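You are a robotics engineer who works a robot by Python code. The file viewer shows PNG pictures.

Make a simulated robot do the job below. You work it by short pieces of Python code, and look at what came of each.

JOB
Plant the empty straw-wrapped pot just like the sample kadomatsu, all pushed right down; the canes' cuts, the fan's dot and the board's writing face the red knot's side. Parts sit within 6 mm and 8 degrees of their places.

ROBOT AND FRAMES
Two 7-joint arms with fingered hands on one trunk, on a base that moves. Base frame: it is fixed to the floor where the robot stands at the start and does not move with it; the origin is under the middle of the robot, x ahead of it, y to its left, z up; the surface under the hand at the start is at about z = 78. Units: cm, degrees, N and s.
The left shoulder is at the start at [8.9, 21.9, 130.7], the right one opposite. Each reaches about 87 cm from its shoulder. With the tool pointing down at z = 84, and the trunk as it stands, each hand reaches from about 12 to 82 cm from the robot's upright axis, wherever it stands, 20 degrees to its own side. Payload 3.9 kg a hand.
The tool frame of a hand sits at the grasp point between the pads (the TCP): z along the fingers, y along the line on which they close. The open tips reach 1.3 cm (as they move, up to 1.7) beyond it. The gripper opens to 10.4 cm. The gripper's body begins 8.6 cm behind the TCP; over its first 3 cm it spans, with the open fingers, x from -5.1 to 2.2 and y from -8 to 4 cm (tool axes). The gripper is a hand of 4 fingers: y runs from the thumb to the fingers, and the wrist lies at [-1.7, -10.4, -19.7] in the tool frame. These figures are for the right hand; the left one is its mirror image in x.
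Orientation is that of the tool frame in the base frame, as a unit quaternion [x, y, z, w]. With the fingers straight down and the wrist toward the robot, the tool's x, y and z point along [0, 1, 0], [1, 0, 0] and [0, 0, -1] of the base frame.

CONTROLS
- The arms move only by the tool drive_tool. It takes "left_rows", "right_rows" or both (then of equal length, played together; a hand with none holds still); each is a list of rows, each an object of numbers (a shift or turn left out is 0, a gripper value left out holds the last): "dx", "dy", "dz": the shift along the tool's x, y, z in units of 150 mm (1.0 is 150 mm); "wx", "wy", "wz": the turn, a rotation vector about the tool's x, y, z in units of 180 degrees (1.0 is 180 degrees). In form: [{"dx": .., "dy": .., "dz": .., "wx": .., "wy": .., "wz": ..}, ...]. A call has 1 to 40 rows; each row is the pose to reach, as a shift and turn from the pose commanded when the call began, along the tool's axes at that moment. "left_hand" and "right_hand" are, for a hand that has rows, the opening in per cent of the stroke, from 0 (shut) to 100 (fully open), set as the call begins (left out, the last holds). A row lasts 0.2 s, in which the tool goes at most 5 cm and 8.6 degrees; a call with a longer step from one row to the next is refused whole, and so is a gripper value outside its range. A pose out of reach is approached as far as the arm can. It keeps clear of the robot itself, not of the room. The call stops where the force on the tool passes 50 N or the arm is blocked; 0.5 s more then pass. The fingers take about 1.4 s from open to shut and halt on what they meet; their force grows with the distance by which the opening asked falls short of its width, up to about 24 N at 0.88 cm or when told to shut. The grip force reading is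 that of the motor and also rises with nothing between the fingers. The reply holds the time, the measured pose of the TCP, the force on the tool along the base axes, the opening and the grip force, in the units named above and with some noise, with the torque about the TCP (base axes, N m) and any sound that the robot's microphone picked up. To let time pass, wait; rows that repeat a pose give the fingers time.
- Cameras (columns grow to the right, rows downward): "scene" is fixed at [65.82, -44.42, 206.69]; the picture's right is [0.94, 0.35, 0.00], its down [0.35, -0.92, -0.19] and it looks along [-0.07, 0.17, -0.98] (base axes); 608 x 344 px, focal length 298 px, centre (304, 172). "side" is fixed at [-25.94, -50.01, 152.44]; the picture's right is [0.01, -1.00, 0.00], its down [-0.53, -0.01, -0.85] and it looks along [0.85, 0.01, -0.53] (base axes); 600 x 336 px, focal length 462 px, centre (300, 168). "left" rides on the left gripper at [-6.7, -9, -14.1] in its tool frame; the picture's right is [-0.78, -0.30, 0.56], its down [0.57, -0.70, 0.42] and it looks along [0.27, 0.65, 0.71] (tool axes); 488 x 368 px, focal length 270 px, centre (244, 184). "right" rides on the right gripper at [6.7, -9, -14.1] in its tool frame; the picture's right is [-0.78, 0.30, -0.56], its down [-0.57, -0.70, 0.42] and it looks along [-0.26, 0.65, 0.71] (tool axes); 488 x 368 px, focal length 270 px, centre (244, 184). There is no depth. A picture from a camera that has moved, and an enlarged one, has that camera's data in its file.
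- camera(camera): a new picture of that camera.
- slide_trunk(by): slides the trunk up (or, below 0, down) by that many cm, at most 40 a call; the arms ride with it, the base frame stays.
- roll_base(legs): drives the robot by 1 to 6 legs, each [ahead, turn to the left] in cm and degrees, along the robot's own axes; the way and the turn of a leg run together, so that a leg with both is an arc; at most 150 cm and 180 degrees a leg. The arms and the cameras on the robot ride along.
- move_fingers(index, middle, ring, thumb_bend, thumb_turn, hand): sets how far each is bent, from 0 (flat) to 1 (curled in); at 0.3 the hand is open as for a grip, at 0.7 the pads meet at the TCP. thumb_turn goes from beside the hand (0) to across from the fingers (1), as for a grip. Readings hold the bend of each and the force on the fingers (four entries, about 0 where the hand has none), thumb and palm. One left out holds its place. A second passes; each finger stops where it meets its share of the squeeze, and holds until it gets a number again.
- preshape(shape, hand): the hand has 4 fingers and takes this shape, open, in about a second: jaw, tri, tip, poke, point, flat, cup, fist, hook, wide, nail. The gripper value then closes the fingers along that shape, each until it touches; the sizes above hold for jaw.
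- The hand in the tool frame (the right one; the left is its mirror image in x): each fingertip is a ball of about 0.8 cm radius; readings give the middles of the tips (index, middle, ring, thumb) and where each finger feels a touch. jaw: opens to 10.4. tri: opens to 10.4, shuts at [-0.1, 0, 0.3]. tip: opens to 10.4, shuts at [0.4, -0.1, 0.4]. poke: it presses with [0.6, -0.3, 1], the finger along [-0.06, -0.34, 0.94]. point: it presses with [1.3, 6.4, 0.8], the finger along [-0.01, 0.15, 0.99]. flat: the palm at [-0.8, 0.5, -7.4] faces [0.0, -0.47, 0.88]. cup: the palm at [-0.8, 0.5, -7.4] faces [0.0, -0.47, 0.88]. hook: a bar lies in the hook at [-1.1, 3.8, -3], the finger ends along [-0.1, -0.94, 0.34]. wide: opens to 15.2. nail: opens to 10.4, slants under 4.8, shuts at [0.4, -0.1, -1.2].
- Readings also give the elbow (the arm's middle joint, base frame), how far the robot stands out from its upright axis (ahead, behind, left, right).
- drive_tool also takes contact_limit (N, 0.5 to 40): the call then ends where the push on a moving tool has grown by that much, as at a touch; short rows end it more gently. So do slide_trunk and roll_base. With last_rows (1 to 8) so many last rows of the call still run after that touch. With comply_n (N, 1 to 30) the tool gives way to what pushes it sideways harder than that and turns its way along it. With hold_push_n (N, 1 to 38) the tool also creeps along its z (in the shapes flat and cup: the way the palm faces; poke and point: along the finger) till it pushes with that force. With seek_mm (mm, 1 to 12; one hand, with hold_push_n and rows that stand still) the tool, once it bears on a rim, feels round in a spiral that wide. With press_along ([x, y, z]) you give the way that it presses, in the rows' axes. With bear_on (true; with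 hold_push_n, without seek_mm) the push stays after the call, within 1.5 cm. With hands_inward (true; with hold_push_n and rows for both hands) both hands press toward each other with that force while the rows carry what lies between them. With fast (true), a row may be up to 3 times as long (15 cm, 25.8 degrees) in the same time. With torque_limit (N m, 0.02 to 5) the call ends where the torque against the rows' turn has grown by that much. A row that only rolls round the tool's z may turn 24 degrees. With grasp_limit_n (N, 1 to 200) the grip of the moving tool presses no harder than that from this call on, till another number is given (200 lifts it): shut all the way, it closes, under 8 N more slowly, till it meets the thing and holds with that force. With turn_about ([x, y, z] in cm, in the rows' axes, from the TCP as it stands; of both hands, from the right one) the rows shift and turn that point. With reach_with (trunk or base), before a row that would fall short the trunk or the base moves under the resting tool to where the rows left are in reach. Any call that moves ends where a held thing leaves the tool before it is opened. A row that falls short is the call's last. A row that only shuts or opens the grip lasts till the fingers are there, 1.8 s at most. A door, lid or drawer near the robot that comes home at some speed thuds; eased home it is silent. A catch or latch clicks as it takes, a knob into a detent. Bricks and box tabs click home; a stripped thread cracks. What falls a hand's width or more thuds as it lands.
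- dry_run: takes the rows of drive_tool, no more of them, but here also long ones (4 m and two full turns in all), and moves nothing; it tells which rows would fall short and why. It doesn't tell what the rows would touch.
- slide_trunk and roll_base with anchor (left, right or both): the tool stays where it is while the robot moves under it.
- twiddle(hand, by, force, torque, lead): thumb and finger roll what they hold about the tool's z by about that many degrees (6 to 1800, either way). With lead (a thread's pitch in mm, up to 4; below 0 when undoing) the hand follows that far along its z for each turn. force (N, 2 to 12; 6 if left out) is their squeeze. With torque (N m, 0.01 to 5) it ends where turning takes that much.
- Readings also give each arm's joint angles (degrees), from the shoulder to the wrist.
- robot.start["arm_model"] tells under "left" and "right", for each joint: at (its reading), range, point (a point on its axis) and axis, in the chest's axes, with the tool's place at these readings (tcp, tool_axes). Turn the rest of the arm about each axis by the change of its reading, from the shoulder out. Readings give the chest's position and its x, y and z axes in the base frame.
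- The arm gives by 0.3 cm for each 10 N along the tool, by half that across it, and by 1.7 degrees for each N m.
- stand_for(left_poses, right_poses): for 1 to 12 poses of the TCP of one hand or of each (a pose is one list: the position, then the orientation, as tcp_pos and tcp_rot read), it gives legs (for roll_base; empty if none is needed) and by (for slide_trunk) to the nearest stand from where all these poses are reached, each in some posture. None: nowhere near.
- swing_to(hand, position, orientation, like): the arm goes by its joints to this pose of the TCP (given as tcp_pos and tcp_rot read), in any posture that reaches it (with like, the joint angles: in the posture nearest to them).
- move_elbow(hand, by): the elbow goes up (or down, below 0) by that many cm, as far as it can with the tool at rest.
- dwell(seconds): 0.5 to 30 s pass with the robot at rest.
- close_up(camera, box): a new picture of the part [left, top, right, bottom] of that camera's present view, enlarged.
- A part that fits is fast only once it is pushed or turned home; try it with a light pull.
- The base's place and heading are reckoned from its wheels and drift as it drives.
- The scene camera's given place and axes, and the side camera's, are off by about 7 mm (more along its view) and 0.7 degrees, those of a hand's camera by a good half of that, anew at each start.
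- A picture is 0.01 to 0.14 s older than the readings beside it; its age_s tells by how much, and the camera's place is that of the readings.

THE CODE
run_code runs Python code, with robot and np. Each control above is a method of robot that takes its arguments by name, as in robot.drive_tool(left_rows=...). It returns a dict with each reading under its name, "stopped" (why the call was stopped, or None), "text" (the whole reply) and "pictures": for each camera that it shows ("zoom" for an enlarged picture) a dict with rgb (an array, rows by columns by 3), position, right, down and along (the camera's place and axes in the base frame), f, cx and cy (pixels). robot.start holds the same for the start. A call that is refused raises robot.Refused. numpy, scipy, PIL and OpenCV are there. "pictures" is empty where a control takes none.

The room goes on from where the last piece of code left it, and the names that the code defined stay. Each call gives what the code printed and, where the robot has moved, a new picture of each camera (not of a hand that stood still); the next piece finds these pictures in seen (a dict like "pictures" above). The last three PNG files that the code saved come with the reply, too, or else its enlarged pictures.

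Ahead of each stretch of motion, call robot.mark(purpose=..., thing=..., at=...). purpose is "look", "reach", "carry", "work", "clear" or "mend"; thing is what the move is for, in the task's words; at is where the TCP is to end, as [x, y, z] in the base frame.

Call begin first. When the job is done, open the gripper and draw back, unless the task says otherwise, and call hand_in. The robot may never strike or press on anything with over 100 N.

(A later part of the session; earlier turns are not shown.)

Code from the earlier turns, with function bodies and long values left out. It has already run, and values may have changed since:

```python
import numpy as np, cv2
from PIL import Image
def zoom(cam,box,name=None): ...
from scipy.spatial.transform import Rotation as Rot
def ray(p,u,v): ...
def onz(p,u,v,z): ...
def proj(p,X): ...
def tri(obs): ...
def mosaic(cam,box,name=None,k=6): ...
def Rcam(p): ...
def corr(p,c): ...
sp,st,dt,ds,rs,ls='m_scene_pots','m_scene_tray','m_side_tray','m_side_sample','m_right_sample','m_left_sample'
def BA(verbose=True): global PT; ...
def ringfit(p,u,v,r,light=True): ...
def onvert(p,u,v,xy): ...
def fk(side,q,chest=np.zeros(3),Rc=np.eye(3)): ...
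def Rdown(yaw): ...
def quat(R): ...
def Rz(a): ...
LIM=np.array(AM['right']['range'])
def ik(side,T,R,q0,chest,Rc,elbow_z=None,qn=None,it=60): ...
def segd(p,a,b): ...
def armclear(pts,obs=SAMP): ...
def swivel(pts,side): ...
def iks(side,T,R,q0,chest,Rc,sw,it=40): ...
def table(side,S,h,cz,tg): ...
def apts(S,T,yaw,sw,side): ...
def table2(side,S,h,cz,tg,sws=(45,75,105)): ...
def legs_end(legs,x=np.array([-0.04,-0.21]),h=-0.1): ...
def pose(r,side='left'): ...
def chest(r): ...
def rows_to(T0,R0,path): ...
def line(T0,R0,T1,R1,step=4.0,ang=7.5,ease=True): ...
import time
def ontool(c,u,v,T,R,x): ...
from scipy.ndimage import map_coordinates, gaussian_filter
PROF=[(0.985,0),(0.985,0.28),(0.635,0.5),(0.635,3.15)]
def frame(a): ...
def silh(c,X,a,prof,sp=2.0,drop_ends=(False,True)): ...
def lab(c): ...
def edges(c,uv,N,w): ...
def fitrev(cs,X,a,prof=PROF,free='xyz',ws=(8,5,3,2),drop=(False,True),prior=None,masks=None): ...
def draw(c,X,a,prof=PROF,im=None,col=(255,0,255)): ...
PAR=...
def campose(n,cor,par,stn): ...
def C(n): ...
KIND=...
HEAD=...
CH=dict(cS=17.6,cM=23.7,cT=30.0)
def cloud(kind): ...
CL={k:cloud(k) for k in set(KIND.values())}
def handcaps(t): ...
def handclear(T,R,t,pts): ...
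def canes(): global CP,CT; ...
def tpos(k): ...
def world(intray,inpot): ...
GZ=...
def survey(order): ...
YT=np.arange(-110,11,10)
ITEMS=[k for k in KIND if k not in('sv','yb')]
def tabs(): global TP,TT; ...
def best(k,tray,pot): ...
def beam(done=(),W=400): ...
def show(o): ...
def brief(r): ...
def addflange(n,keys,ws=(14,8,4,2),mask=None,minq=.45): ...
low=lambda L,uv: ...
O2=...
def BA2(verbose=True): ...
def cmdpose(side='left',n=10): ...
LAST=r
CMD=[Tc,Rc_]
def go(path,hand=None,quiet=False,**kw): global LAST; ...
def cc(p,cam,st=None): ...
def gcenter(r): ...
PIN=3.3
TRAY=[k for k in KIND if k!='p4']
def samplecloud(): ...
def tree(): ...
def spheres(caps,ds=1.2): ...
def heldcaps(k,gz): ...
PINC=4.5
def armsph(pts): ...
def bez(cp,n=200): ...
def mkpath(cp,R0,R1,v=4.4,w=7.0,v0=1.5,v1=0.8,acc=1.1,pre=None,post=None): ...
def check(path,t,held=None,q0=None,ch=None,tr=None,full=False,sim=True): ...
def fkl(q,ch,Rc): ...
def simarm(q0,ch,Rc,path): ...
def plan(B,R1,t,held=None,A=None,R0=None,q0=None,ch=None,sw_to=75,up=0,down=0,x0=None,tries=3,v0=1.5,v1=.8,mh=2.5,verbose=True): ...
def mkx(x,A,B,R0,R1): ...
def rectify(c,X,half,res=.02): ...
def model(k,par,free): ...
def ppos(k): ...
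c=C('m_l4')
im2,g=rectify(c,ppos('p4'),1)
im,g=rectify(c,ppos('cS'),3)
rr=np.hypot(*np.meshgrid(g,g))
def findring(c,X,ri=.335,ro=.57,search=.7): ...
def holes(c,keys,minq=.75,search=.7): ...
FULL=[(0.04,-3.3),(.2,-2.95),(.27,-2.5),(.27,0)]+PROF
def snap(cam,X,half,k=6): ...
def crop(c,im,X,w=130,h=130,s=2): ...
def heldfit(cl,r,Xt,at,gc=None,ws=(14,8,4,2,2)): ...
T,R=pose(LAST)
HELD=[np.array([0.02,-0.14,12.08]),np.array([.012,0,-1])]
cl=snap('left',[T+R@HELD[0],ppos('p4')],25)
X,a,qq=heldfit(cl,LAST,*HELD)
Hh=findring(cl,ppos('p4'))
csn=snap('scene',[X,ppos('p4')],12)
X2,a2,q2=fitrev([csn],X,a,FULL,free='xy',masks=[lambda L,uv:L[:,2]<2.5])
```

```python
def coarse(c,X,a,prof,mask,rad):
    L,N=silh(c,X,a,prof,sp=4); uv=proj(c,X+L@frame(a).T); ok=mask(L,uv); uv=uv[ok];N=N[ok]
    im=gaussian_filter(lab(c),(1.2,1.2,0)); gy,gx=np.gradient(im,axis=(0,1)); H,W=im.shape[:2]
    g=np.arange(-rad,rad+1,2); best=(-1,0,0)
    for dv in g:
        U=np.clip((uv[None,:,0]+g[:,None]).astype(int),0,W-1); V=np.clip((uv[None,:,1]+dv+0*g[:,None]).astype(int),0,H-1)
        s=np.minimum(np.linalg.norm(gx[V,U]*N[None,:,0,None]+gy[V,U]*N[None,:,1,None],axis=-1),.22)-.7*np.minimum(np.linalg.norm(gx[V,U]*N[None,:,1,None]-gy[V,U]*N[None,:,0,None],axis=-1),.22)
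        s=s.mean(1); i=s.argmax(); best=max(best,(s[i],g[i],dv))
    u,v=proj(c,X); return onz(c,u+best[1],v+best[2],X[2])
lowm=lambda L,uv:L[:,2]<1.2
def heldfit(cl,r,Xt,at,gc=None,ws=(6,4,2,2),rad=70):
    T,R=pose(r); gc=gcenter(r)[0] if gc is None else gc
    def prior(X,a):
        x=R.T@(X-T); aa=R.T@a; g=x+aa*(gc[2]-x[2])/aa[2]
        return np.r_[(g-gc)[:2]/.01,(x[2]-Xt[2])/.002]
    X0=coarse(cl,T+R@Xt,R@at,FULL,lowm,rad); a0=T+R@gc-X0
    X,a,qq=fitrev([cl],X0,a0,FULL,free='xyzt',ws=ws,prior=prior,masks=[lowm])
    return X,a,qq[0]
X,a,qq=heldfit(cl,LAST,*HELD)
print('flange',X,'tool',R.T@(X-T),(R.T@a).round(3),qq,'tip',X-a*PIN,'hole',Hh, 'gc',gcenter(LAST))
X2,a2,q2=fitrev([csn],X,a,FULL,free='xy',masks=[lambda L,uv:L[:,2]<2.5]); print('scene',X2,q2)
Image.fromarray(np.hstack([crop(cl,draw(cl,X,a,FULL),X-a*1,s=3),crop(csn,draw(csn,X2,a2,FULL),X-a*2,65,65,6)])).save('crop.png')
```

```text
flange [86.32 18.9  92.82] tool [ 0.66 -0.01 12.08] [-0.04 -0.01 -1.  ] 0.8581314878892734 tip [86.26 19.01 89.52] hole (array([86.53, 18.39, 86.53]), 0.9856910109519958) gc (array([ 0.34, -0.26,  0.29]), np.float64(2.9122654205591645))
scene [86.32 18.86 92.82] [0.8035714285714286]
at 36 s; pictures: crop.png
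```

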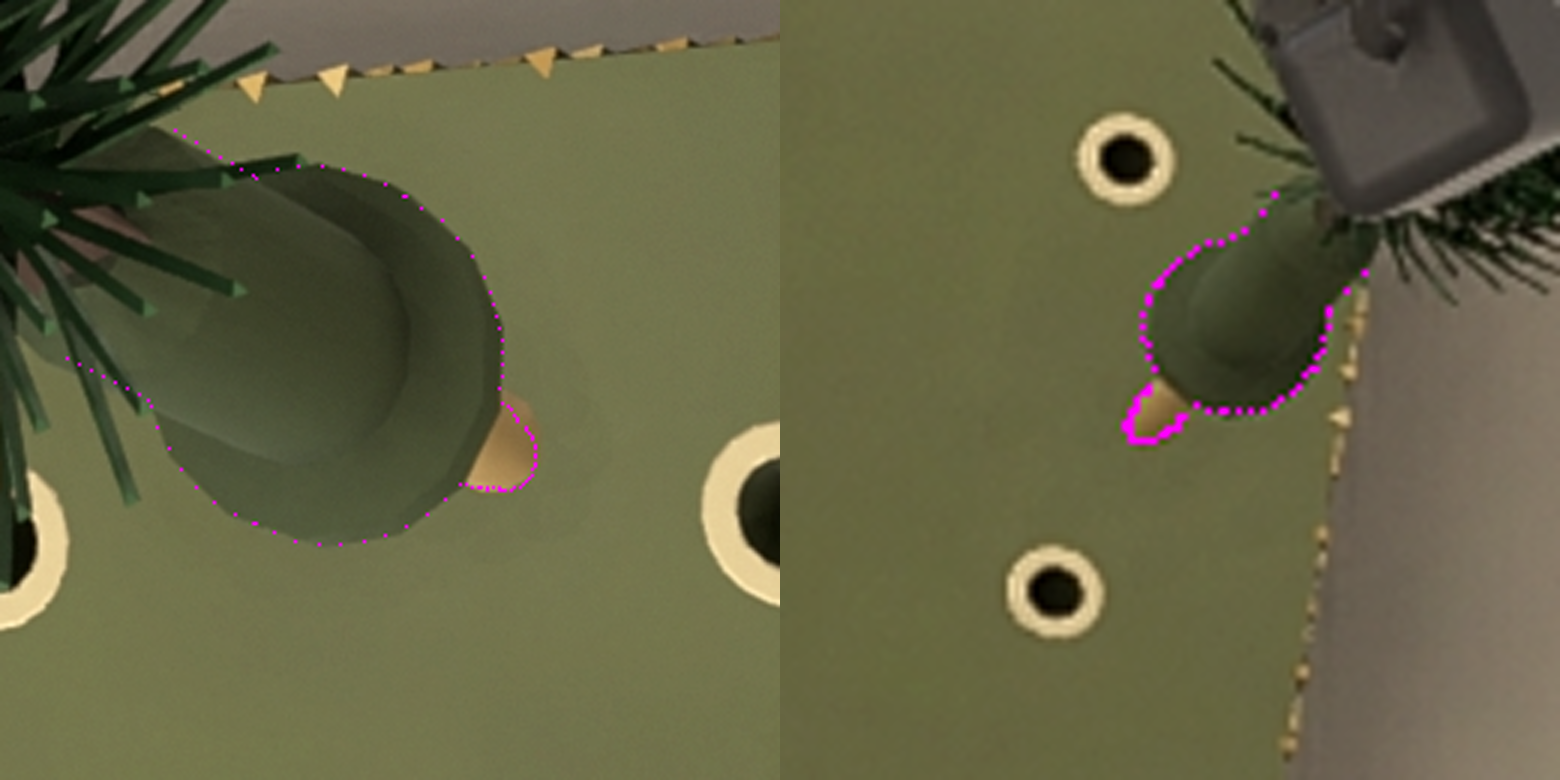

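```python
FULL=[(0.04,-3.3),(.22,-2.95),(.295,-2.5),(.295,0)]+PROF
def align(X,a,hole,hgt,r=None,pin=PIN,gain=1.0):
    # world-frame rigid move that stands the pick upright with its tip hgt over the hole; applied to the commanded pose
    T,R=pose(r or LAST); ax=np.cross(a,[0,0,1.]); dR=Rot.from_rotvec(gain*ax).as_matrix(); tip=X-a*pin
    Tn=hole+[0,0,hgt]+dR@(T-tip)
    return CMD[0]+(Tn-T),dR@CMD[1]
def measure(k,show=True,scene=True):
    global HELD
    T,R=pose(LAST); cl=snap('left',[T+R@HELD[0],ppos(k)],25)
    X,a,qq=heldfit(cl,LAST,*HELD); Hh,s=findring(cl,ppos(k),search=.35)
    HELD=[R.T@(X-T),R.T@a]
    print('  tool',HELD[0],'tilt',np.degrees(a[:2]).round(1),'q %.2f'%qq,'tip-hole',X-a*PIN-(Hh if s>.8 else ppos(k)),'hole-model',Hh-ppos(k),'%.2f'%s,'gc',gcenter(LAST)[0])
    ims=[crop(cl,draw(cl,X,a,FULL),X-a*2,s=2.5)]
    if scene:
        csn=snap('scene',[X,ppos(k)],12); X2,a2,q2=fitrev([csn],X,a,FULL,free='xy',masks=[lambda L,uv:L[:,2]<2.5]); print('  scene-left',X2-X,q2)
        ims.append(crop(csn,draw(csn,X2,a2,FULL),X-a*2,65,65,5))
    if show: Image.fromarray(np.hstack(ims)).save('crop.png')
    return X,a,(Hh if s>.8 else ppos(k)),qq
X,a,Hh,qq=measure('p4',scene=False)
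T1,R1=align(X,a,Hh,1.0)
r=go(line(*CMD,T1,R1,step=1.0,ang=2)); print(r['left_fingertips'])
X,a,Hh,qq=measure('p4')
```

```text
tool [ 0.66 -0.01 12.08] tilt [ 0.4 -1.9] q 0.86 tip-hole [-0.23  0.63  3.  ] hole-model [0.02 0.05 0.  ] 0.98 gc [ 0.34 -0.26  0.29]
t37.3 stop: None | tcp [ 86.75  18.29 103.12] yaw 35.2 z [ 0.01 -0.04 -1.  ] F [-0.4, 0.1, 0.0] M [-0.07, 0.04, -0.02] gap 3.77 grip 9.9 [3.7, 7.2, 0.0, 0.0, 10.3, 0.1]
    q [30.0, 111.9, -97.1, 99.8, 18.1, -21.4, 137.2] elbow [55.6, 14.7, 150.51] sw 145 clear 13.7 chest z 142.2
     ["left joints allow a turn about the tool's z of: [0.0, -140.0]"]
[[-0.82, 2.41, 0.35], [1.1, 2.55, 0.25], [2.95, -0.4, -6.37], [-0.03, -3.15, 0.27]]
  tool [ 0.47 -0.17 12.08] tilt [0.  0.3] q 0.87 tip-hole [-0.1  -0.09  1.21] hole-model [-0.01 -0.15  0.  ] 0.91 gc [ 0.34 -0.26  0.29]
  scene-left [0.03 0.11 0.  ] [0.8554216867469879]
at 37 s; pictures: scene, left, side, crop.png
```

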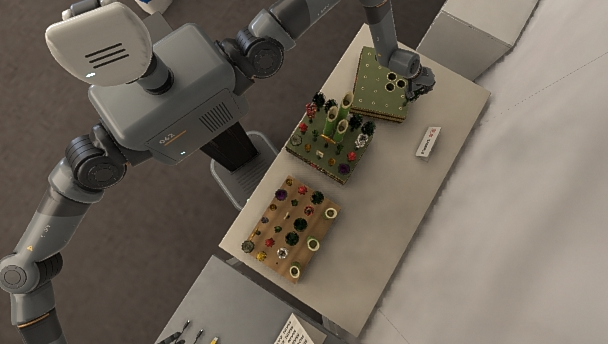

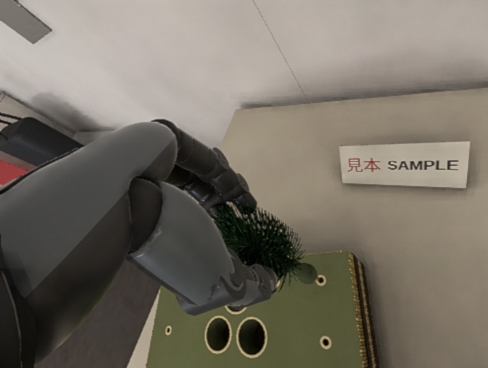

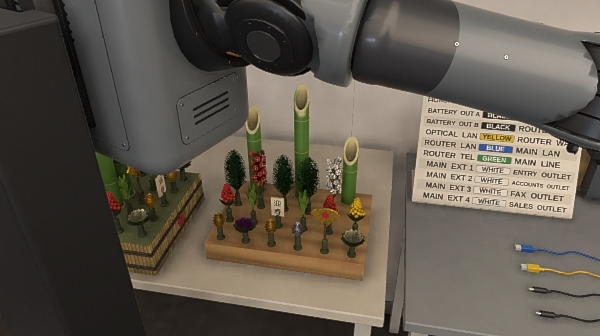

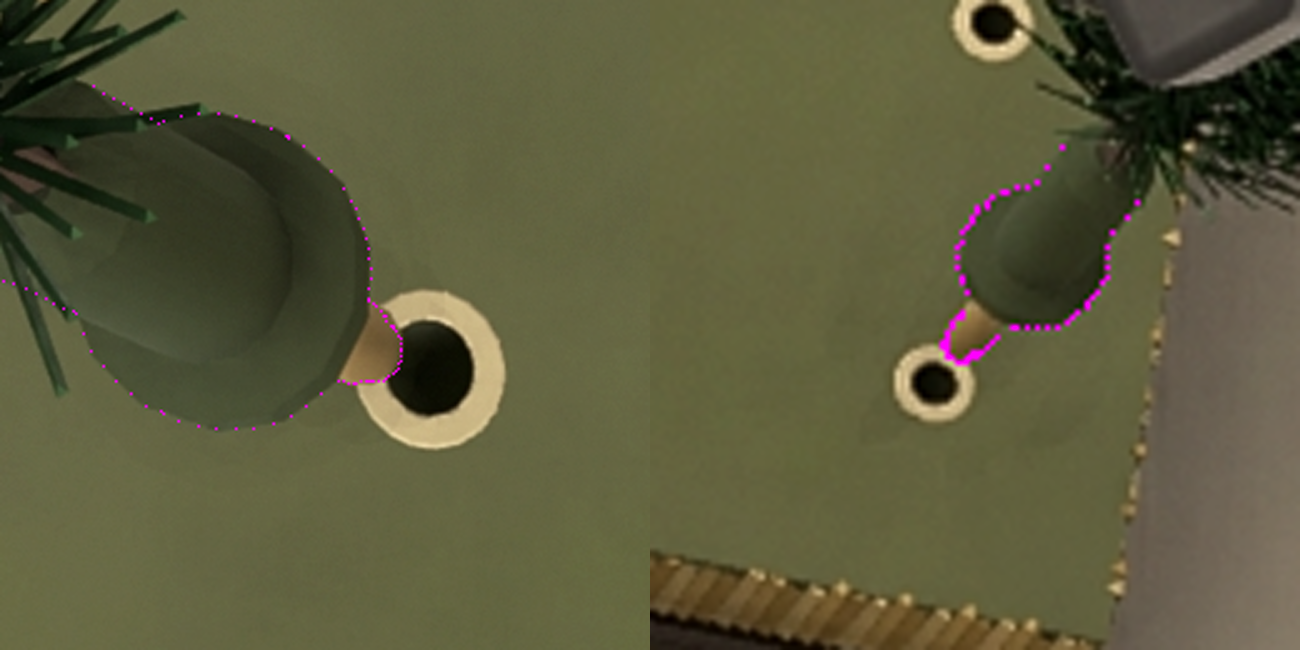

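```python
robot.mark(purpose='work',thing='pine sprig, pushed down into its hole',at=(ppos('p4')+[0,0,12.1]).tolist())
T1,R1=align(X,a,Hh,0.3,gain=0); T2,R2=align(X,a,Hh,-PIN,gain=0)
r=go([(T1,R1)]+line(T1,R1,T2,R2,step=.5,ease=False),contact_limit=4)
T,R=pose(LAST); print('flange height',(T+R@HELD[0])[2]-PAR['pot'][0],r['left_fingertips'])
cl=snap('left',[T+R@HELD[0],ppos('p4')],25);csn=snap('scene',[ppos('p4')],14)
Image.fromarray(np.hstack([crop(cl,draw(cl,ppos('p4'),[0,0,1]),ppos('p4'),s=2.5),crop(csn,draw(csn,ppos('p4'),[0,0,1]),ppos('p4'),65,65,5)])).save('crop.png')
```

```text
cmd [86.81 18.21 98.52] 0.11
t40.1 stop: stopped in row 9 (left hand): the force on the tool changed by as much as was asked; the commanded pose now lies on the row's line, as far along as the tool got | tcp [86.86 18.28 98.61] yaw 35.2 z [ 0.01 -0.04 -1.  ] F [0.6, 0.2, -0.3] M [-0.02, 0.04, 0.0] gap 3.74 grip 9.8 [3.6, 6.9, 0.0, 0.1, 10.2, 0.1]
    q [34.2, 104.4, -105.1, 92.0, 9.1, -20.0, 147.8] elbow [57.44, 14.45, 147.07] sw 147 clear 12.2 chest z 142.2
     ["left joints allow a turn about the tool's z of: [0.0, -120.0]", "stopped in row 9 (left hand): the force on the tool changed by as much as was asked; the commanded pose now lies on the row's line, as far along as the tool got"]
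flange height -0.0002890222168900891 [[-0.82, 2.41, 0.35], [1.09, 2.51, 0.42], [2.95, -0.4, -6.37], [-0.04, -3.11, 0.27]]
at 40 s; pictures: scene, left, side, crop.png
```

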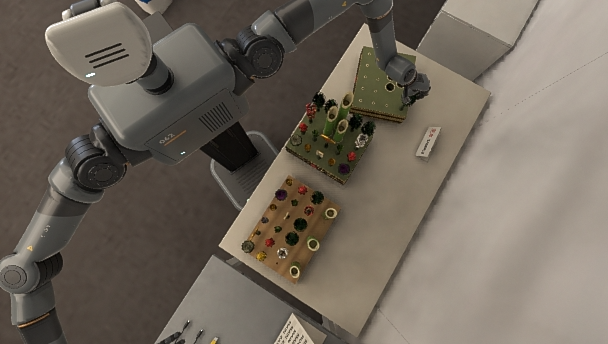

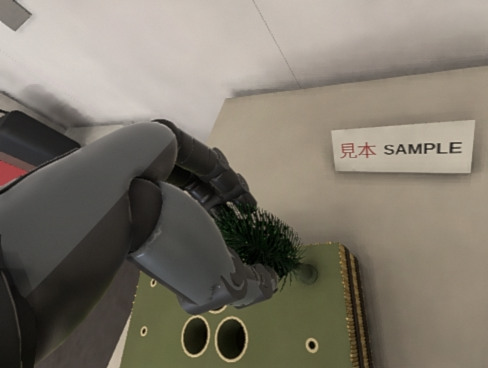

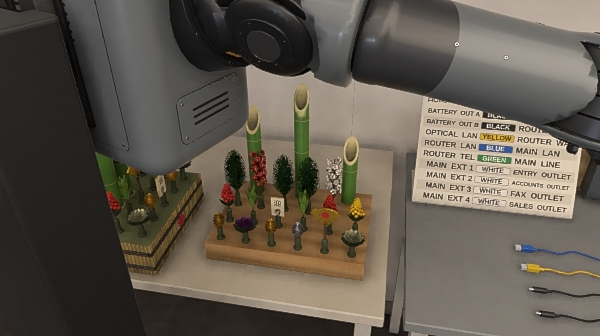

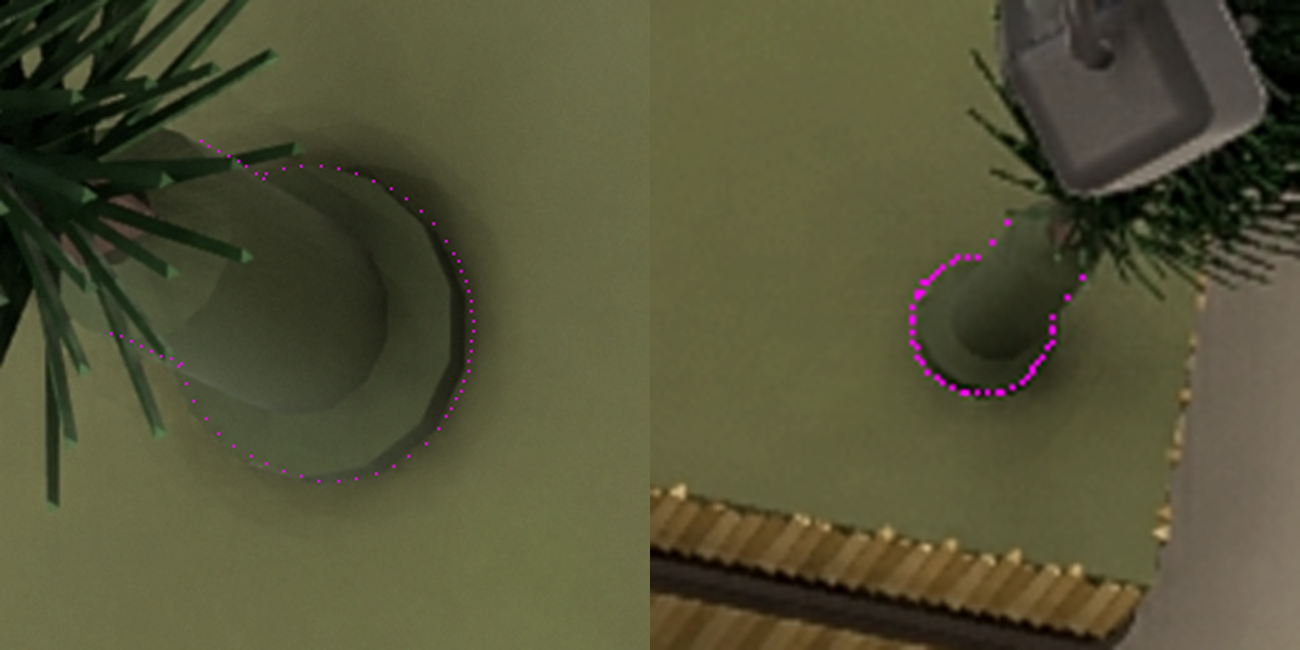

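```python
r=go([(CMD[0]+[0,0,-z],CMD[1]) for z in(.12,.24,.36,.36,.36)],contact_limit=12); print(r.get('left_mean force'),r['left_fingertips'])
def seat(k,show=True):
    csn=snap('scene',[ppos(k)],14); X,a,qq=fitrev([csn],ppos(k),[0,0,1],free='z',ws=(4,3,2,2),masks=[lambda L,uv:L[:,2]<.4])
    X2,a,q2=fitrev([csn],ppos(k),[0,0,1],free='xy',ws=(4,3,2,2),masks=[lambda L,uv:L[:,2]<.4])
    print('  seat',k,'height %.2f'%(X[2]-ppos(k)[2]),'q %.2f'%qq[0],'xy-fit',(X2-ppos(k))[:2])
    return crop(csn,draw(csn,ppos(k),[0,0,1]),ppos(k),65,65,5)
im=seat('p4')
T,R=pose(LAST); cl=snap('left',[T+R@HELD[0],ppos('p4')],25)
Image.fromarray(np.hstack([crop(cl,cl['rgb'],ppos('p4'),s=2.5),im])).save('crop.png')
```

```text
t41.3 stop: None | tcp [86.95 18.2  98.73] yaw 35.2 z [ 0.01 -0.04 -1.  ] F [0.1, 0.5, 4.9] M [0.03, 0.05, 0.01] gap 3.72 grip 9.8 [3.8, 7.4, 0.1, 0.0, 10.9, 0.0]
    q [33.9, 104.1, -104.9, 91.8, 8.7, -20.2, 148.3] elbow [57.81, 14.29, 146.67] sw 147 clear 12.0 chest z 142.0
     ["left joints allow a turn about the tool's z of: [0.0, -120.0]"]
[-0.36, 0.12, 6.48] [[-0.82, 2.41, 0.35], [1.18, 2.44, 0.32], [2.95, -0.4, -6.37], [0.03, -3.21, 0.28]]
  seat p4 height -0.05 q 0.55 xy-fit [ 0.09 -0.05]
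at 41 s; pictures: scene, side, crop.png
```

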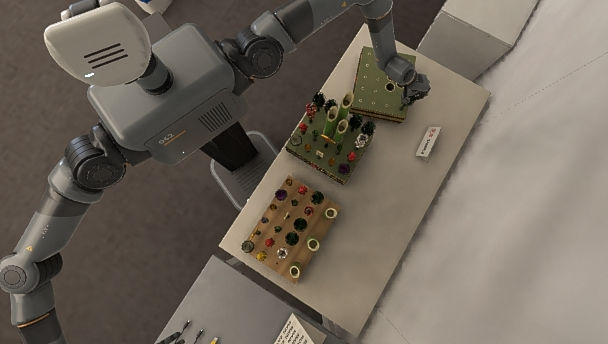

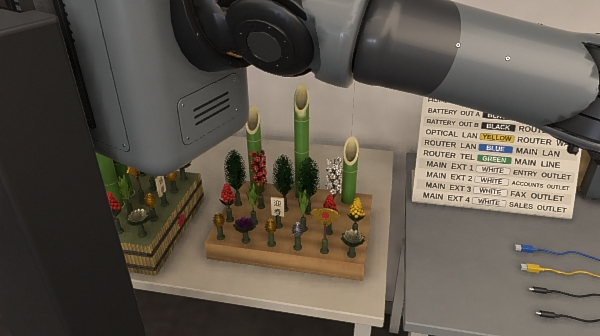

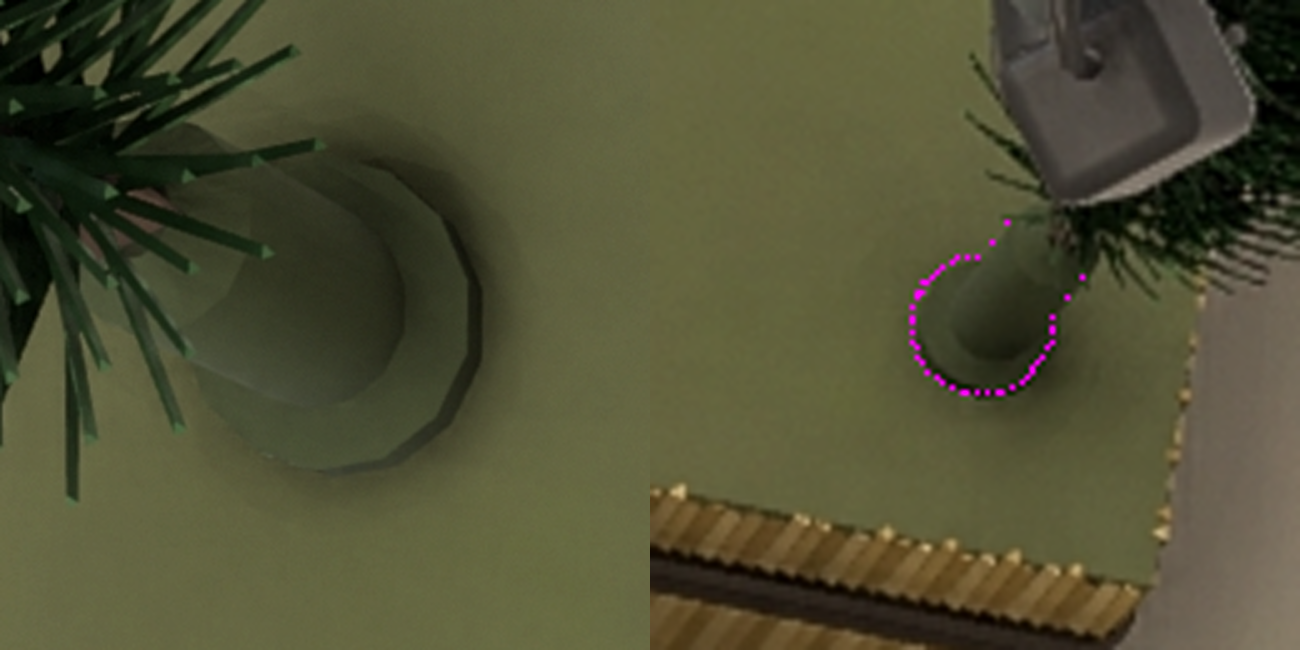

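```python
z0=CMD[0].copy()
r=go([(z0+[0,0,z],CMD[1]) for z in(.3,.55,.75,.75,.75)],contact_limit=12); print(r.get('left_mean force'))
im=seat('p4')
T,R=pose(LAST); cl=snap('left',[T+R@HELD[0],ppos('p4')],25)
Image.fromarray(np.hstack([crop(cl,cl['rgb'],ppos('p4'),s=2.5),im])).save('crop.png')
```

```text
t43.1 stop: None | tcp [86.74 18.39 99.02] yaw 35.2 z [ 0.   -0.04 -1.  ] F [-0.1, 0.4, -0.5] M [0.05, -0.06, 0.03] gap 3.73 grip 9.9 [3.8, 7.1, 0.0, 0.0, 10.3, 0.0]
    q [34.0, 105.1, -104.9, 92.8, 9.1, -20.3, 147.6] elbow [57.71, 14.16, 147.41] sw 147 clear 12.1 chest z 142.2
     ["left joints allow a turn about the tool's z of: [0.0, -130.0]"]
[-0.05, 0.32, -0.1]
  seat p4 height 0.09 q 0.81 xy-fit [0.   0.05]
at 43 s; pictures: scene, left, side, crop.png
```

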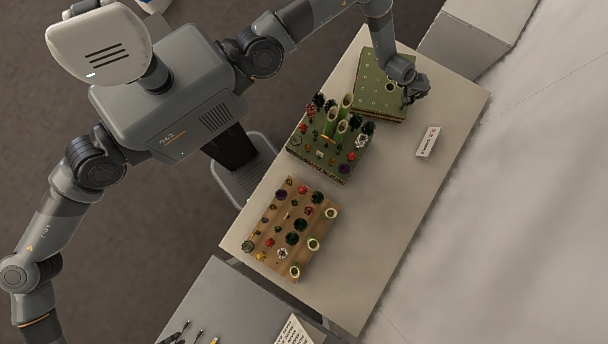

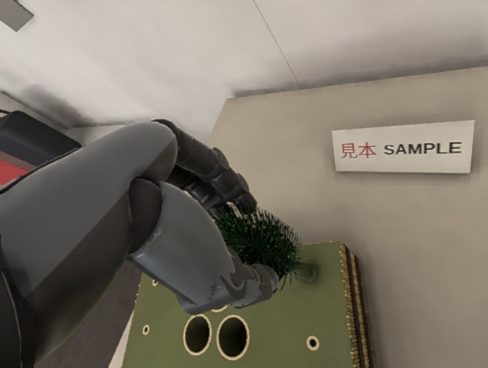

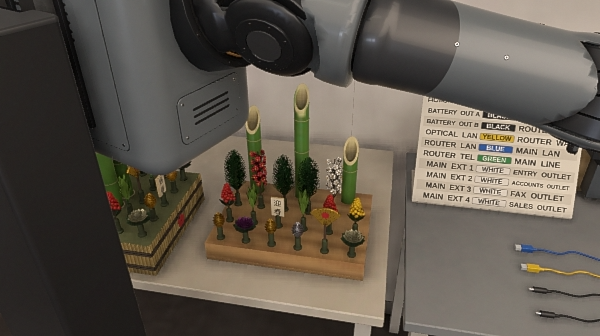

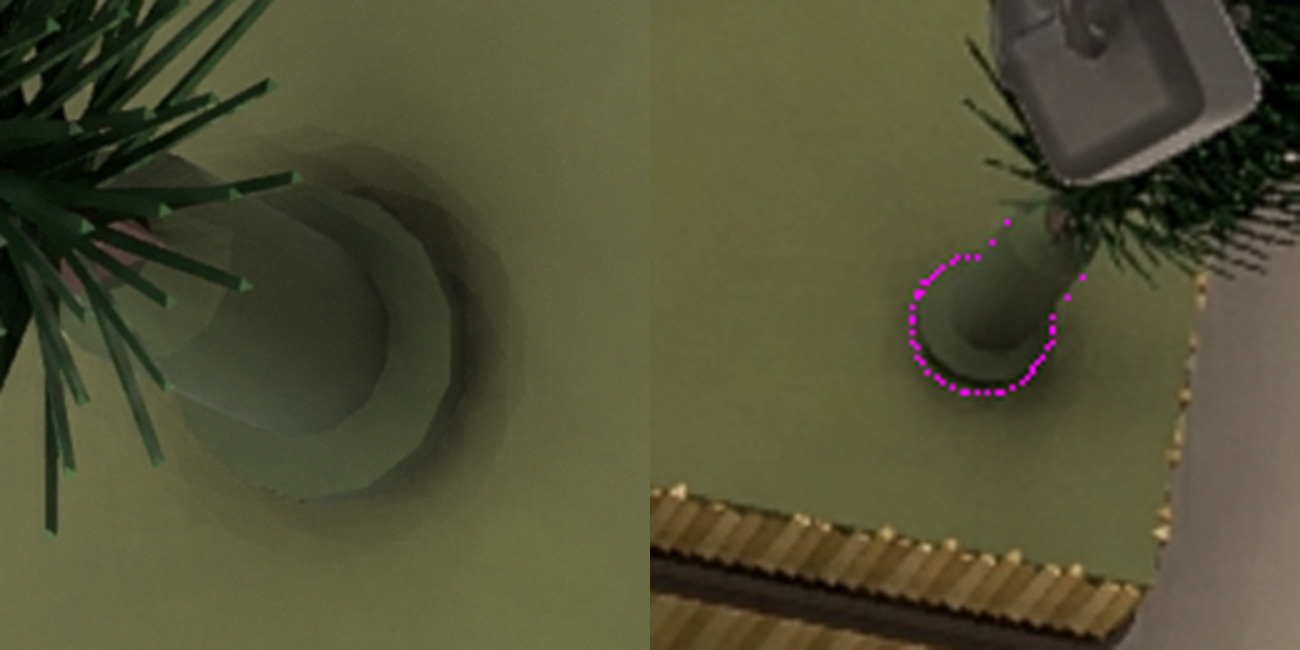

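```python
r=go([(z0+[0,0,z],CMD[1]) for z in(.4,.1,0.05)],contact_limit=12)
robot.mark(purpose='clear',thing='pine sprig',at=(CMD[0]+[0,0,7]).tolist())
r=go([],hand=58); print(r['left_fingertips'])
im=seat('p4'); Image.fromarray(im).save('crop.png')
POT=['p4']
HEAD['pine']=[(0.4,4),(2.1,7),(2.35,9),(2.35,13),(1.7,14.8),(0.3,15.8)]; CL['pine']=cloud('pine'); GZ['pine']=(12.0,3.6)
YP=np.arange(-30,81,10); tabs()
c_,o=beam(done=('p4',),W=200); print(c_,o); show(o)
```

```text
t44.0 stop: None | tcp [86.83 18.15 98.47] yaw 35.2 z [ 0.01 -0.04 -1.  ] F [1.2, 0.0, 5.7] M [0.05, 0.03, -0.01] gap 3.77 grip 10.3 [3.2, 8.3, 0.0, 0.0, 11.1, 0.1]
    q [33.5, 104.2, -104.6, 91.9, 8.5, -20.3, 148.5] elbow [57.67, 14.56, 147.2] sw 147 clear 12.1 chest z 142.2
     ["left joints allow a turn about the tool's z of: [0.0, -120.0]"]
t46.3 stop: None | tcp [86.87 18.2  98.58] yaw 35.1 z [ 0.01 -0.04 -1.  ] F [0.5, 0.0, 0.2] M [0.03, 0.0, -0.02] gap 6.06 grip 0.1 [0.1, 0.0, 0.1, 0.1, 0.0, 0.1]
    q [33.7, 104.4, -104.6, 92.0, 9.1, -20.1, 147.8] elbow [57.92, 14.31, 147.22] sw 147 clear 12.2 chest z 142.2
     ["left joints allow a turn about the tool's z of: [0.0, -120.0]"]
[[-1.11, 3.87, 0.39], [1.15, 3.73, 0.28], [2.95, -0.65, -5.51], [0.0, -3.91, 0.27]]
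  seat p4 height -0.06 q 0.78 xy-fit [ 0.04 -0.05]
3.2288319602415525 ('p4', 'p2', 'p1', 'b1', 'rp', 'g1', 'l1', 'pc', 'wp', 'p3', 'g2', 'board', 'b2', 'l2', 'fan', 'cS', 'cM', 'cT', 'wc')
p4 [  1.4 -50.    9.   10. ]
p2 [  0.3 -20.    9.   10. ]
p1 [ 1.4 10.   2.6 10. ]
b1 [  2.2 -30.    4.   10. ]
rp [   1.9 -110.     1.6   80. ]
g1 [  2.  -20.    2.3 -20. ]
l1 [  2. -40.   2. -30.]
pc [  2.6 -30.    9.   10. ]
wp [  1.3 -20.    1.6  80. ]
p3 [  0.7 -70.    2.6  10. ]
g2 [ 1.7 10.   2.2 10. ]
board [  3.1 -10.    1.6  10. ]
b2 [  1.7 -40.    1.   80. ]
l2 [  3.4 -50.    2.3  40. ]
fan [  4.8 -10.    2.7  10. ]
cS [ 5.  10.   0.8 30. ]
cM [ 6.5 10.   2.7 30. ]
cT [ 9.  10.   1.8 30. ]
wc [   1.3 -110.     0.7   70. ]
at 46 s; pictures: scene, left, side, crop.png
```

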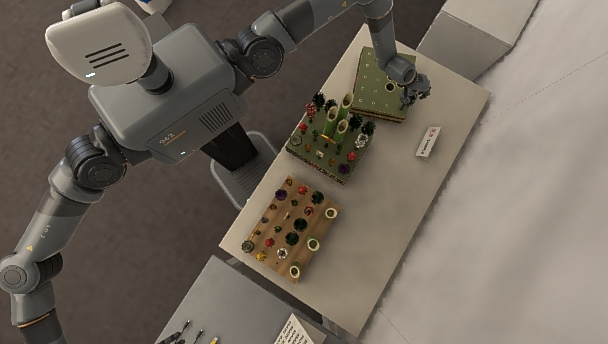

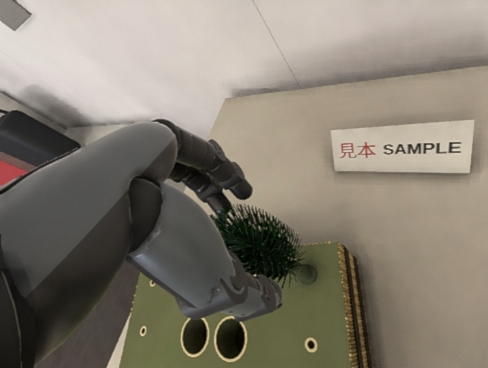

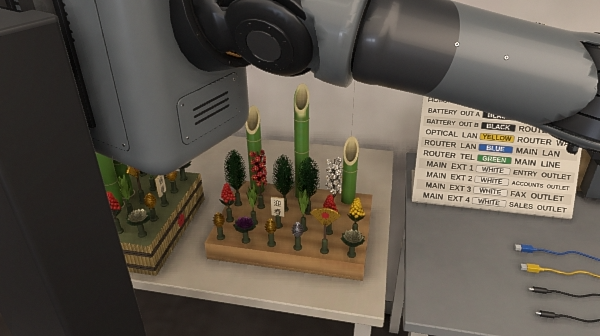

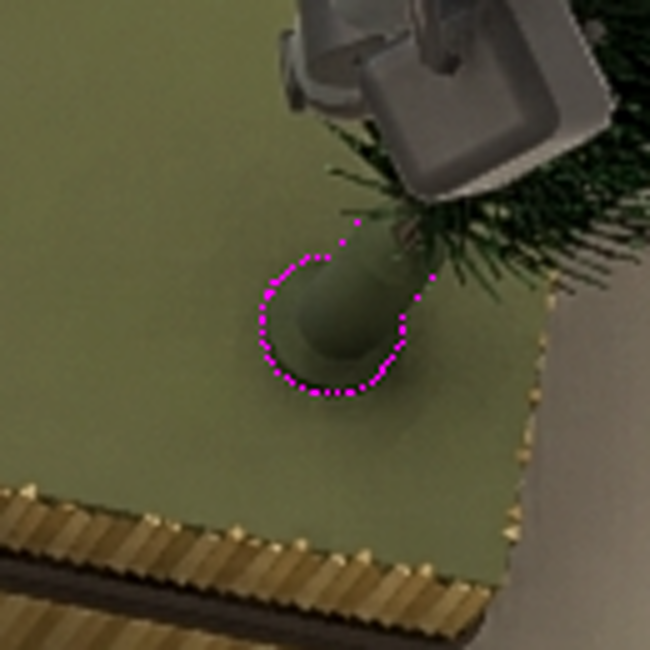

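```python
c_,o=beam(done=('p4','wp','p3'),W=200); print(c_,o); show(o)
def opts(k,tray=None,pot=None):
    tray=[j for j in (tray or TRAY) if j!=k]; pot=POT if pot is None else pot
    print(k,'tray',' '.join('%d:%.1f'%x for x in zip(YT,np.min([TT[k,j] for j in tray],0))))
    print(k,'pot ',' '.join('%d:%.1f'%x for x in zip(YP,np.min([TP[k,j] for j in pot],0))))
opts('wp')
```

```text
2.71007015326789 ('p4', 'wp', 'p3', 'p2', 'p1', 'b1', 'rp', 'g1', 'l1', 'pc', 'g2', 'board', 'b2', 'l2', 'fan', 'cS', 'cM', 'cT', 'wc')
p4 [  1.4 -50.    9.   10. ]
wp [  1.3 -20.    1.6  80. ]
p3 [  0.5 -60.    2.6  10. ]
p2 [  0.3 -20.    7.5  10. ]
p1 [ 1.4 10.   2.6 10. ]
b1 [  2.2 -30.    4.   10. ]
rp [   1.9 -110.     1.6   80. ]
g1 [  2.  -20.    2.3 -20. ]
l1 [  2. -40.   2. -30.]
pc [  2.6 -30.    3.4  10. ]
g2 [ 1.7 10.   2.2 10. ]
board [  3.1 -10.    1.6  10. ]
b2 [  1.7 -40.    1.   80. ]
l2 [  3.4 -50.    2.3  40. ]
fan [  4.8 -10.    2.7  10. ]
cS [ 5.  10.   0.8 30. ]
cM [ 6.5 10.   2.7 30. ]
cT [ 9.  10.   1.8 30. ]
wc [   1.3 -110.     0.7   70. ]
wp tray -110:-0.7 -100:-0.6 -90:-0.4 -80:-0.2 -70:0.3 -60:0.8 -50:0.9 -40:0.7 -30:0.9 -20:1.3 -10:1.3 0:1.2 10:1.1
wp pot  -30:-0.1 -20:-0.7 -10:-0.7 0:-0.6 10:-0.8 20:-0.5 30:-0.6 40:-0.5 50:0.0 60:0.5 70:1.0 80:1.6
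at 46 s; pictures: none, as the robot has not moved
```

```python
def check(path,t,held=None,q0=None,ch=None,tr=None,full=False,sim=True):
    tr=tr or tree(); c0,Rc=chest(LAST); c0=c0 if ch is None else ch
    hp,hr=HS(t,held)
    W=np.array([T_+hp@R_.T for T_,R_ in path]); hc=(tr.query(W,distance_upper_bound=12)[0].clip(0,12)-hr).min(1)
    if not sim: return hc
    q0=np.array(LAST['left_joint angles'] if q0 is None else q0,float)
    o=simarm(q0,c0,Rc,path); PP=np.array([p for q,e,p in o])
    s=np.linspace(0,1,9)[None,:,None]; s2=np.linspace(0,1,4)[None,:,None]
    W=np.concatenate([PP[:,1:2]+s*(PP[:,3:4]-PP[:,1:2]),PP[:,3:4]+s2*(PP[:,4:5]-PP[:,3:4]),PP[:,4:5]+s*(PP[:,5:6]-PP[:,4:5])],1)
    rr=np.r_[np.linspace(6,6.5,9),np.linspace(7.3,5.5,4),np.linspace(5.2,4.6,9)]
    ac=(tr.query(W,distance_upper_bound=16)[0].clip(0,16)-rr).min(1)
    Q=np.array([q for q,e,p in o]); mg=np.minimum(Q-LIM[:,0],LIM[:,1]-Q)
    if full:
        for i,(T_,R_) in enumerate(path): print(i,T_.round(1),'hand %.1f arm %.1f sw %.0f err %.1f'%(hc[i],ac[i],swivel(o[i][2],'left'),o[i][1]),Q[i].round())
    t_,r_,pts,ax=fkl(Q[-1],c0,Rc); sv=np.linalg.svd(np.vstack([np.cross(ax,t_-pts).T/30,ax.T]),compute_uv=False)[-1]
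    return dict(n=len(path),hand=hc,arm=ac,mg=mg.min(0),err=max(e for q,e,p in o),q=Q[-1],Q=Q,sw=swivel(o[-1][2],'left'),dq=np.abs(np.diff(np.vstack([q0,Q]),axis=0)).max(1),sv=sv)
_HS={}
def HS(t,held):
    if (t,held) not in _HS: _HS[t,held]=spheres(handcaps(t)+(heldcaps(*held) if held else []))
    return _HS[t,held]
def plan(B,R1,t,held=None,A=None,R0=None,q0=None,ch=None,up=0,down=0,x0=None,v0=1.5,v1=.8,mh=2.5,iters=350,sw_to=None,verbose=True,seed=0):
    """B: last pose of the whole stretch; the last 'down' cm and the first 'up' cm are straight"""
    A=CMD[0] if A is None else A; R0=CMD[1] if R0 is None else R0
    tr=tree(); A2=A+[0,0,up]; B2=B+[0,0,down]
    def mk(x): return mkpath([A2,A2+[0,0,2+abs(x[0])],x[2:5],x[5:8],B2+[0,0,3+abs(x[1])],B2],R0,R1,pre=A if up else None,v0=v0,v1=v1)
    tail=[(B2+(B-B2)*s,R1) for s in(.33,.66,1)] if down else []
    base=check([(A2,R0),(B2,R1)],t,held,tr=tr,sim=False)
    def cost(x,det=False):
        p=mk(x); n=len(p); o=check(p+tail,t,held,q0,ch,tr); Tt=np.array([a for a,b in p])
        dA=np.linalg.norm((Tt-A)[:,:2],axis=1); dB=np.linalg.norm((Tt-B)[:,:2],axis=1)
        need=np.minimum(mh,np.minimum(min(base[0],1)-.5+dA*.8,min(base[1],1)-.5+dB*.8)); need[(dA<.05)]=-9
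        hv=np.maximum(0,need-o['hand'][:n]); mid_=check([((a[0]+b[0])/2,a[1]) for a,b in zip(p[:-1],p[1:])],t,held,tr=tr,sim=False)
        hv2=np.maximum(0,(need[1:]+need[:-1])/2-mid_)
        Ln=np.linalg.norm(np.diff(np.vstack([A,Tt]),axis=0),axis=1).sum()
        c=Ln/4.4+.3*n+3*(hv**2).sum()+3*(hv2**2).sum()+3*hv.max()+.5*(np.maximum(0,5-o['arm'])**2).sum()+.1*(np.maximum(0,[12,12,12,9,20,10,15]-o['mg'])**2).sum()+5*o['err']
        c+=.05*(np.maximum(0,o['dq']-11)**2).sum()+(np.maximum(0,.16-o['sv'])*30)**2+(np.maximum(0,88.5+(held[1]+PINC if held else 3)-Tt[:,2])*(np.minimum(dA,dB)>2)).sum()+np.maximum(0,Tt[:,0]-96).sum()+np.maximum(0,-68-Tt[:,1]).sum()+max(0,n-39)*5
        if sw_to is not None: c+=((o['sw']-sw_to)/10)**2
        return (c,p,o,hv) if det else c
    starts=[] if x0 is None else [np.array(x0,float)]
    for xx,zz in [(100,128),(90,135),(110,122),(95,115),(85,122),(100,108)]:
      for f in(.15,.3):
        m1=A2+(B2-A2)*f;m2=A2+(B2-A2)*(1-f); starts.append(np.r_[18,15,xx,m1[1],zz,xx,m2[1],zz])
    x=min(starts,key=cost); rng=np.random.default_rng(seed); c=cost(x); sg=5
    for it in range(iters):
        xn=x+rng.normal(size=8)*sg*(rng.random(8)<.5); cn=cost(xn)
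        if cn<c: x,c=xn,cn; sg=min(8,sg*1.3)
        else: sg=max(1.0,sg*.96)
    c,p,o,hv=cost(x,True); o['cost']=c; o['viol']=hv.max(); o['x']=x
    if verbose: print('plan cost %.1f n=%d hand %.1f viol %.1f arm %.1f err %.2f sw %.0f sv %.2f dq %.0f'%(c,len(p),o['hand'].min(),hv.max(),o['arm'].min(),o['err'],o['sw'],o['sv'],o['dq'].max()),'margins',o['mg'].round(),'q',o['q'].round(),'x',x.round())
    return p,o
def top(k): return CL[KIND[k]][:,2].max()
def plan_both(k,yt,yp,gz,t,tg,hole=None,up=7,**kw):
    hole=hole or k; G_=tpos(k)+[0,0,gz]
    p1,o1=plan(G_,Rdown(yt),t,up=up,down=top(k)-gz+2.7,**kw)
    TRAY.remove(k)
    try: p2,o2=plan(ppos(hole)+[0,0,gz],Rdown(yp),tg,(k,gz),A=G_,R0=Rdown(yt),q0=o1['q'],up=6,down=PIN+2.5,v0=1.0,**kw)
    finally: TRAY.append(k)
    return p1,o1,p2,o2
t0=time.time(); p1,o1,p2,o2=plan_both('wp',-20,75,12.5,3.5,2.8); print(time.time()-t0)
```

```text
plan cost 29.3 n=25 hand 0.3 viol 0.0 arm 8.2 err 0.00 sw 85 sv 0.45 dq 8 margins [ 96.  32.  42.  14. 123.  30.  27.] q [  63.   21. -103.   91.   24.  -75.  119.] x [ -2.   7.  86.  -4.  84.  85. -61. 141.]
plan cost 31.3 n=27 hand 1.3 viol 0.0 arm 7.1 err 0.00 sw 141 sv 0.34 dq 6 margins [ 94.  30.  45.  15. 114.  29.  21.] q [ 35. 105. -99. 109.  45. -53. 151.] x [ 31.  -0. 117. -61.  97.  73.   4. 115.]
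26.630906343460083
at 46 s; pictures: none, as the robot has not moved
```

```python
def pp_(p): print(' '.join('(%.0f,%.0f,%.0f)'%tuple(a) for a,b in p))
pp_(p1); print(o1['hand'].round(1)); pp_(p2); print(o2['hand'].round(1))
```

```text
(87,18,100) (87,18,103) (87,16,105) (87,12,104) (86,7,104) (86,3,104) (86,-1,105) (85,-6,106) (85,-10,107) (84,-14,108) (84,-18,109) (83,-22,110) (82,-27,111) (81,-31,112) (80,-35,113) (78,-39,114) (77,-43,115) (75,-47,115) (72,-50,115) (70,-53,113) (67,-55,110) (65,-55,107) (64,-55,104) (64,-55,103) (64,-55,101)
[0.3 1.6 2.5 3.  6.5 5.3 5.6 5.2 6.8 7.7 7.7 7.7 7.7 6.6 5.9 7.1 4.1 2.5 2.6 3.2 3.2 3.6 4.1 3.3 2.3 1.  0.7 0.5]
(64,-55,97) (64,-55,99) (64,-55,103) (65,-55,107) (67,-55,111) (70,-55,113) (74,-54,114) (78,-51,115) (81,-48,114) (83,-45,113) (85,-41,113) (86,-37,112) (86,-33,111) (86,-28,111) (86,-24,110) (86,-20,110) (85,-16,110) (85,-11,110) (84,-7,109) (83,-3,109) (82,1,109) (81,5,109) (81,9,108) (80,13,108) (80,15,107) (80,17,106) (81,17,105)
[1.7 1.7 1.7 2.7 3.  2.5 2.5 2.5 3.6 5.9 7.7 7.7 7.7 7.7 7.7 7.7 7.7 7.3 5.1 4.  2.5 3.6 6.1 4.1 2.7 1.9 1.7 1.7 1.6 1.3]
at 46 s; pictures: none, as the robot has not moved
```

```python
def t_of(pct): return 0.8+5.15*pct/100
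def reach(k,yt,gz,pct,up=7,mh=3.2,dxy=(0,0,0),**kw):
    G_=tpos(k)+[0,0,gz]+np.array(dxy); tnow=LAST['left_finger_gap']/2+.8
    p,o=plan(G_,Rdown(yt),max(t_of(pct),tnow),up=up,down=top(k)-gz+2.9,mh=mh,**kw); pp_(p)
    assert o['viol']<.7 and o['arm'].min()>2.5 and o['err']<.3 and o['mg'].min()>3, 'plan poor'
    d=robot.dry_run(left_rows=rows_to(*CMD,p))['text'].split('\n')[0]; assert d.startswith('every'),d
    robot.mark(purpose='reach',thing=NAME[k]+' in the tray',at=G_.tolist())
    r=go(p); assert r['stopped'] is None
    return G_
def descend(G_,pct):
    r=go(line(*CMD,G_,CMD[1],step=.5,ease=False),hand=pct,contact_limit=4); assert r['stopped'] is None
def grip(f=11):
    r=go([(CMD[0],CMD[1])]*4,hand=0,grasp_limit_n=f)
    for i in range(3):
        if r['left_finger forces'][4]>.7*f: break
        r=robot.dwell(seconds=.5); globals()['LAST']=r; brief(r)
    print('  tips',r['left_fingertips'],'touch',r.get('left_touch'),gcenter(r))
def extract(k,hole=None,h=4.5):
    global HELD
    T,R=pose(LAST); HELD=[R.T@(tpos(k)-T),R.T@np.array([0,0,1.])]; print('  held0',HELD[0])
    robot.mark(purpose='carry',thing=NAME[k],at=(ppos(hole or k)+[0,0,HELD[0][2]]).tolist())
    r=go(line(*CMD,CMD[0]+[0,0,h],CMD[1],step=.5,ease=False),contact_limit=8); assert r['stopped'] is None
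    TRAY.remove(k); look_held()
def look_held(prof=None):
    global HELD
    T,R=pose(LAST); X0=T+R@HELD[0]; a0=R@HELD[1]; pts=[X0-a0*4,T+[0,0,3]]
    cr=snap('right',pts,22); cs_=snap('side',pts,18); cl=snap('left',[X0],28)
    Xl,al,ql=heldfit(cl,LAST,*HELD)
    m=lambda L,uv:L[:,2]>-.01
    X,a,qq=fitrev([cr,cs_],Xl,al,free='xyzt',ws=(6,4,2,2),prior=lambda X,a:np.r_[(a-al)[:2]/.02,(X[2]-Xl[2])/.1])
    print('  left-cam tool',R.T@(Xl-T),(R.T@al).round(3),'%.2f'%ql,'| fixed',R.T@(X-T),(R.T@a).round(3),np.round(qq,2),'gc',gcenter(LAST)[0])
    HELD=[R.T@(Xl-T),R.T@al]
    Xm=(X0+T)/2-[0,0,1]
    Image.fromarray(np.hstack([crop(cr,draw(cr,X,a,FULL),Xm,260,300,1),crop(cs_,draw(cs_,X,a,FULL),Xm,170,300,1),crop(cl,draw(cl,Xl,al,FULL),X0,220,300,1)])).save('held.png')
NAME=dict(g1='gold cone',g2='gold cone',pc='purple cabbage',wc='white cabbage',b1='red berries',b2='red berries',l1='bamboo leaves',l2='bamboo leaves',board='board',fan='fan',p1='pine sprig',p2='pine sprig',p3='pine sprig',p4='pine sprig',rp='red plum',wp='white plum',cS='short cane',cM='middle cane',cT='tall cane')
G_=reach('wp',-20,12.5,52,x0=o1['x'])
descend(G_,52); grip(); extract('wp')
```

```text
plan cost 29.4 n=25 hand 0.5 viol 0.0 arm 7.8 err 0.00 sw 85 sv 0.45 dq 8 margins [ 96.  30.  42.   9. 123.  29.  27.] q [  63.   21. -102.   91.   24.  -75.  119.] x [ -5.   0.  82.   3.  80.  84. -69. 150.]
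(87,18,100) (87,18,103) (86,17,106) (86,12,105) (85,8,105) (85,4,105) (84,-1,106) (84,-5,107) (83,-9,108) (82,-13,109) (82,-18,110) (81,-22,111) (80,-26,112) (79,-30,113) (79,-34,114) (77,-39,115) (76,-43,115) (74,-47,116) (72,-51,115) (70,-54,113) (68,-55,110) (66,-56,107) (65,-56,104) (64,-55,103) (64,-55,102)
t51.7 stop: None | tcp [ 63.71 -55.44 101.71] yaw -19.8 z [-0.  0. -1.] F [0.1, 0.3, -0.6] M [-0.01, -0.01, 0.0] gap 6.08 grip 0.1 [0.1, 0.0, 0.0, 0.0, 0.0, 0.0]
    q [67.0, 25.1, -97.5, 100.5, 28.2, -81.3, 116.5] elbow [67.59, -19.75, 132.35] sw 85 clear 11.2 chest z 142.2
     ["left joints allow a turn about the tool's z of: [180.0, -90.0]"]
t54.7 stop: None | tcp [ 63.76 -55.13  95.35] yaw -19.8 z [-0.  0. -1.] F [0.5, -0.3, 0.1] M [-0.03, -0.02, 0.0] gap 5.4 grip 0.0 [0.1, 0.1, 0.0, 0.0, 0.0, 0.0]
    q [62.3, 20.6, -101.9, 90.8, 23.5, -75.3, 118.5] elbow [65.6, -20.31, 129.47] sw 84 clear 8.6 chest z 142.2
     ["left joints allow a turn about the tool's z of: [160.0, -80.0]"]
t57.1 stop: None | tcp [ 63.77 -55.15  95.35] yaw -19.8 z [-0.  0. -1.] F [0.0, -0.2, -0.3] M [0.01, 0.01, 0.0] gap 2.97 grip 11.8 [5.0, 5.9, 0.1, 0.1, 10.5, 0.0]
    q [62.3, 20.6, -101.9, 90.8, 23.5, -75.3, 118.6] elbow [65.6, -20.31, 129.47] sw 84 clear 8.6 chest z 142.2
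     ["left joints allow a turn about the tool's z of: [160.0, -80.0]"]
  tips [[-1.02, 2.21, 0.37], [1.1, 2.22, 0.39], [2.98, -0.62, -6.28], [0.02, -2.5, 0.3]] touch [[-0.55, 1.67, 0.43], [0.9, 1.67, 0.46], None, [0.03, -1.92, 0.26]] (array([ 0.05, -0.02,  0.35]), np.float64(2.4767556156641533))
  held0 [-0.12  0.07 12.5 ]
t59.3 stop: None | tcp [ 63.66 -55.39 100.  ] yaw -20.4 z [-0.  0. -1.] F [0.4, 0.0, 1.0] M [-0.03, 0.0, 0.01] gap 2.97 grip 11.0 [5.1, 5.8, 0.0, 0.0, 10.6, 0.0]
    q [65.9, 24.2, -98.9, 98.5, 26.7, -79.4, 116.8] elbow [66.79, -19.75, 131.7] sw 85 clear 10.3 chest z 142.1
     ["left joints allow a turn about the tool's z of: [180.0, -100.0]"]
  left-cam tool [ 0.01 -0.23 12.5 ] [ 0.01  0.01 -1.  ] 0.93 | fixed [-0.06  0.02 12.65] [ 0.02  0.02 -1.  ] [1.   0.76] gc [ 0.05 -0.02  0.35]
at 59 s; pictures: scene, left, side, held.png
```

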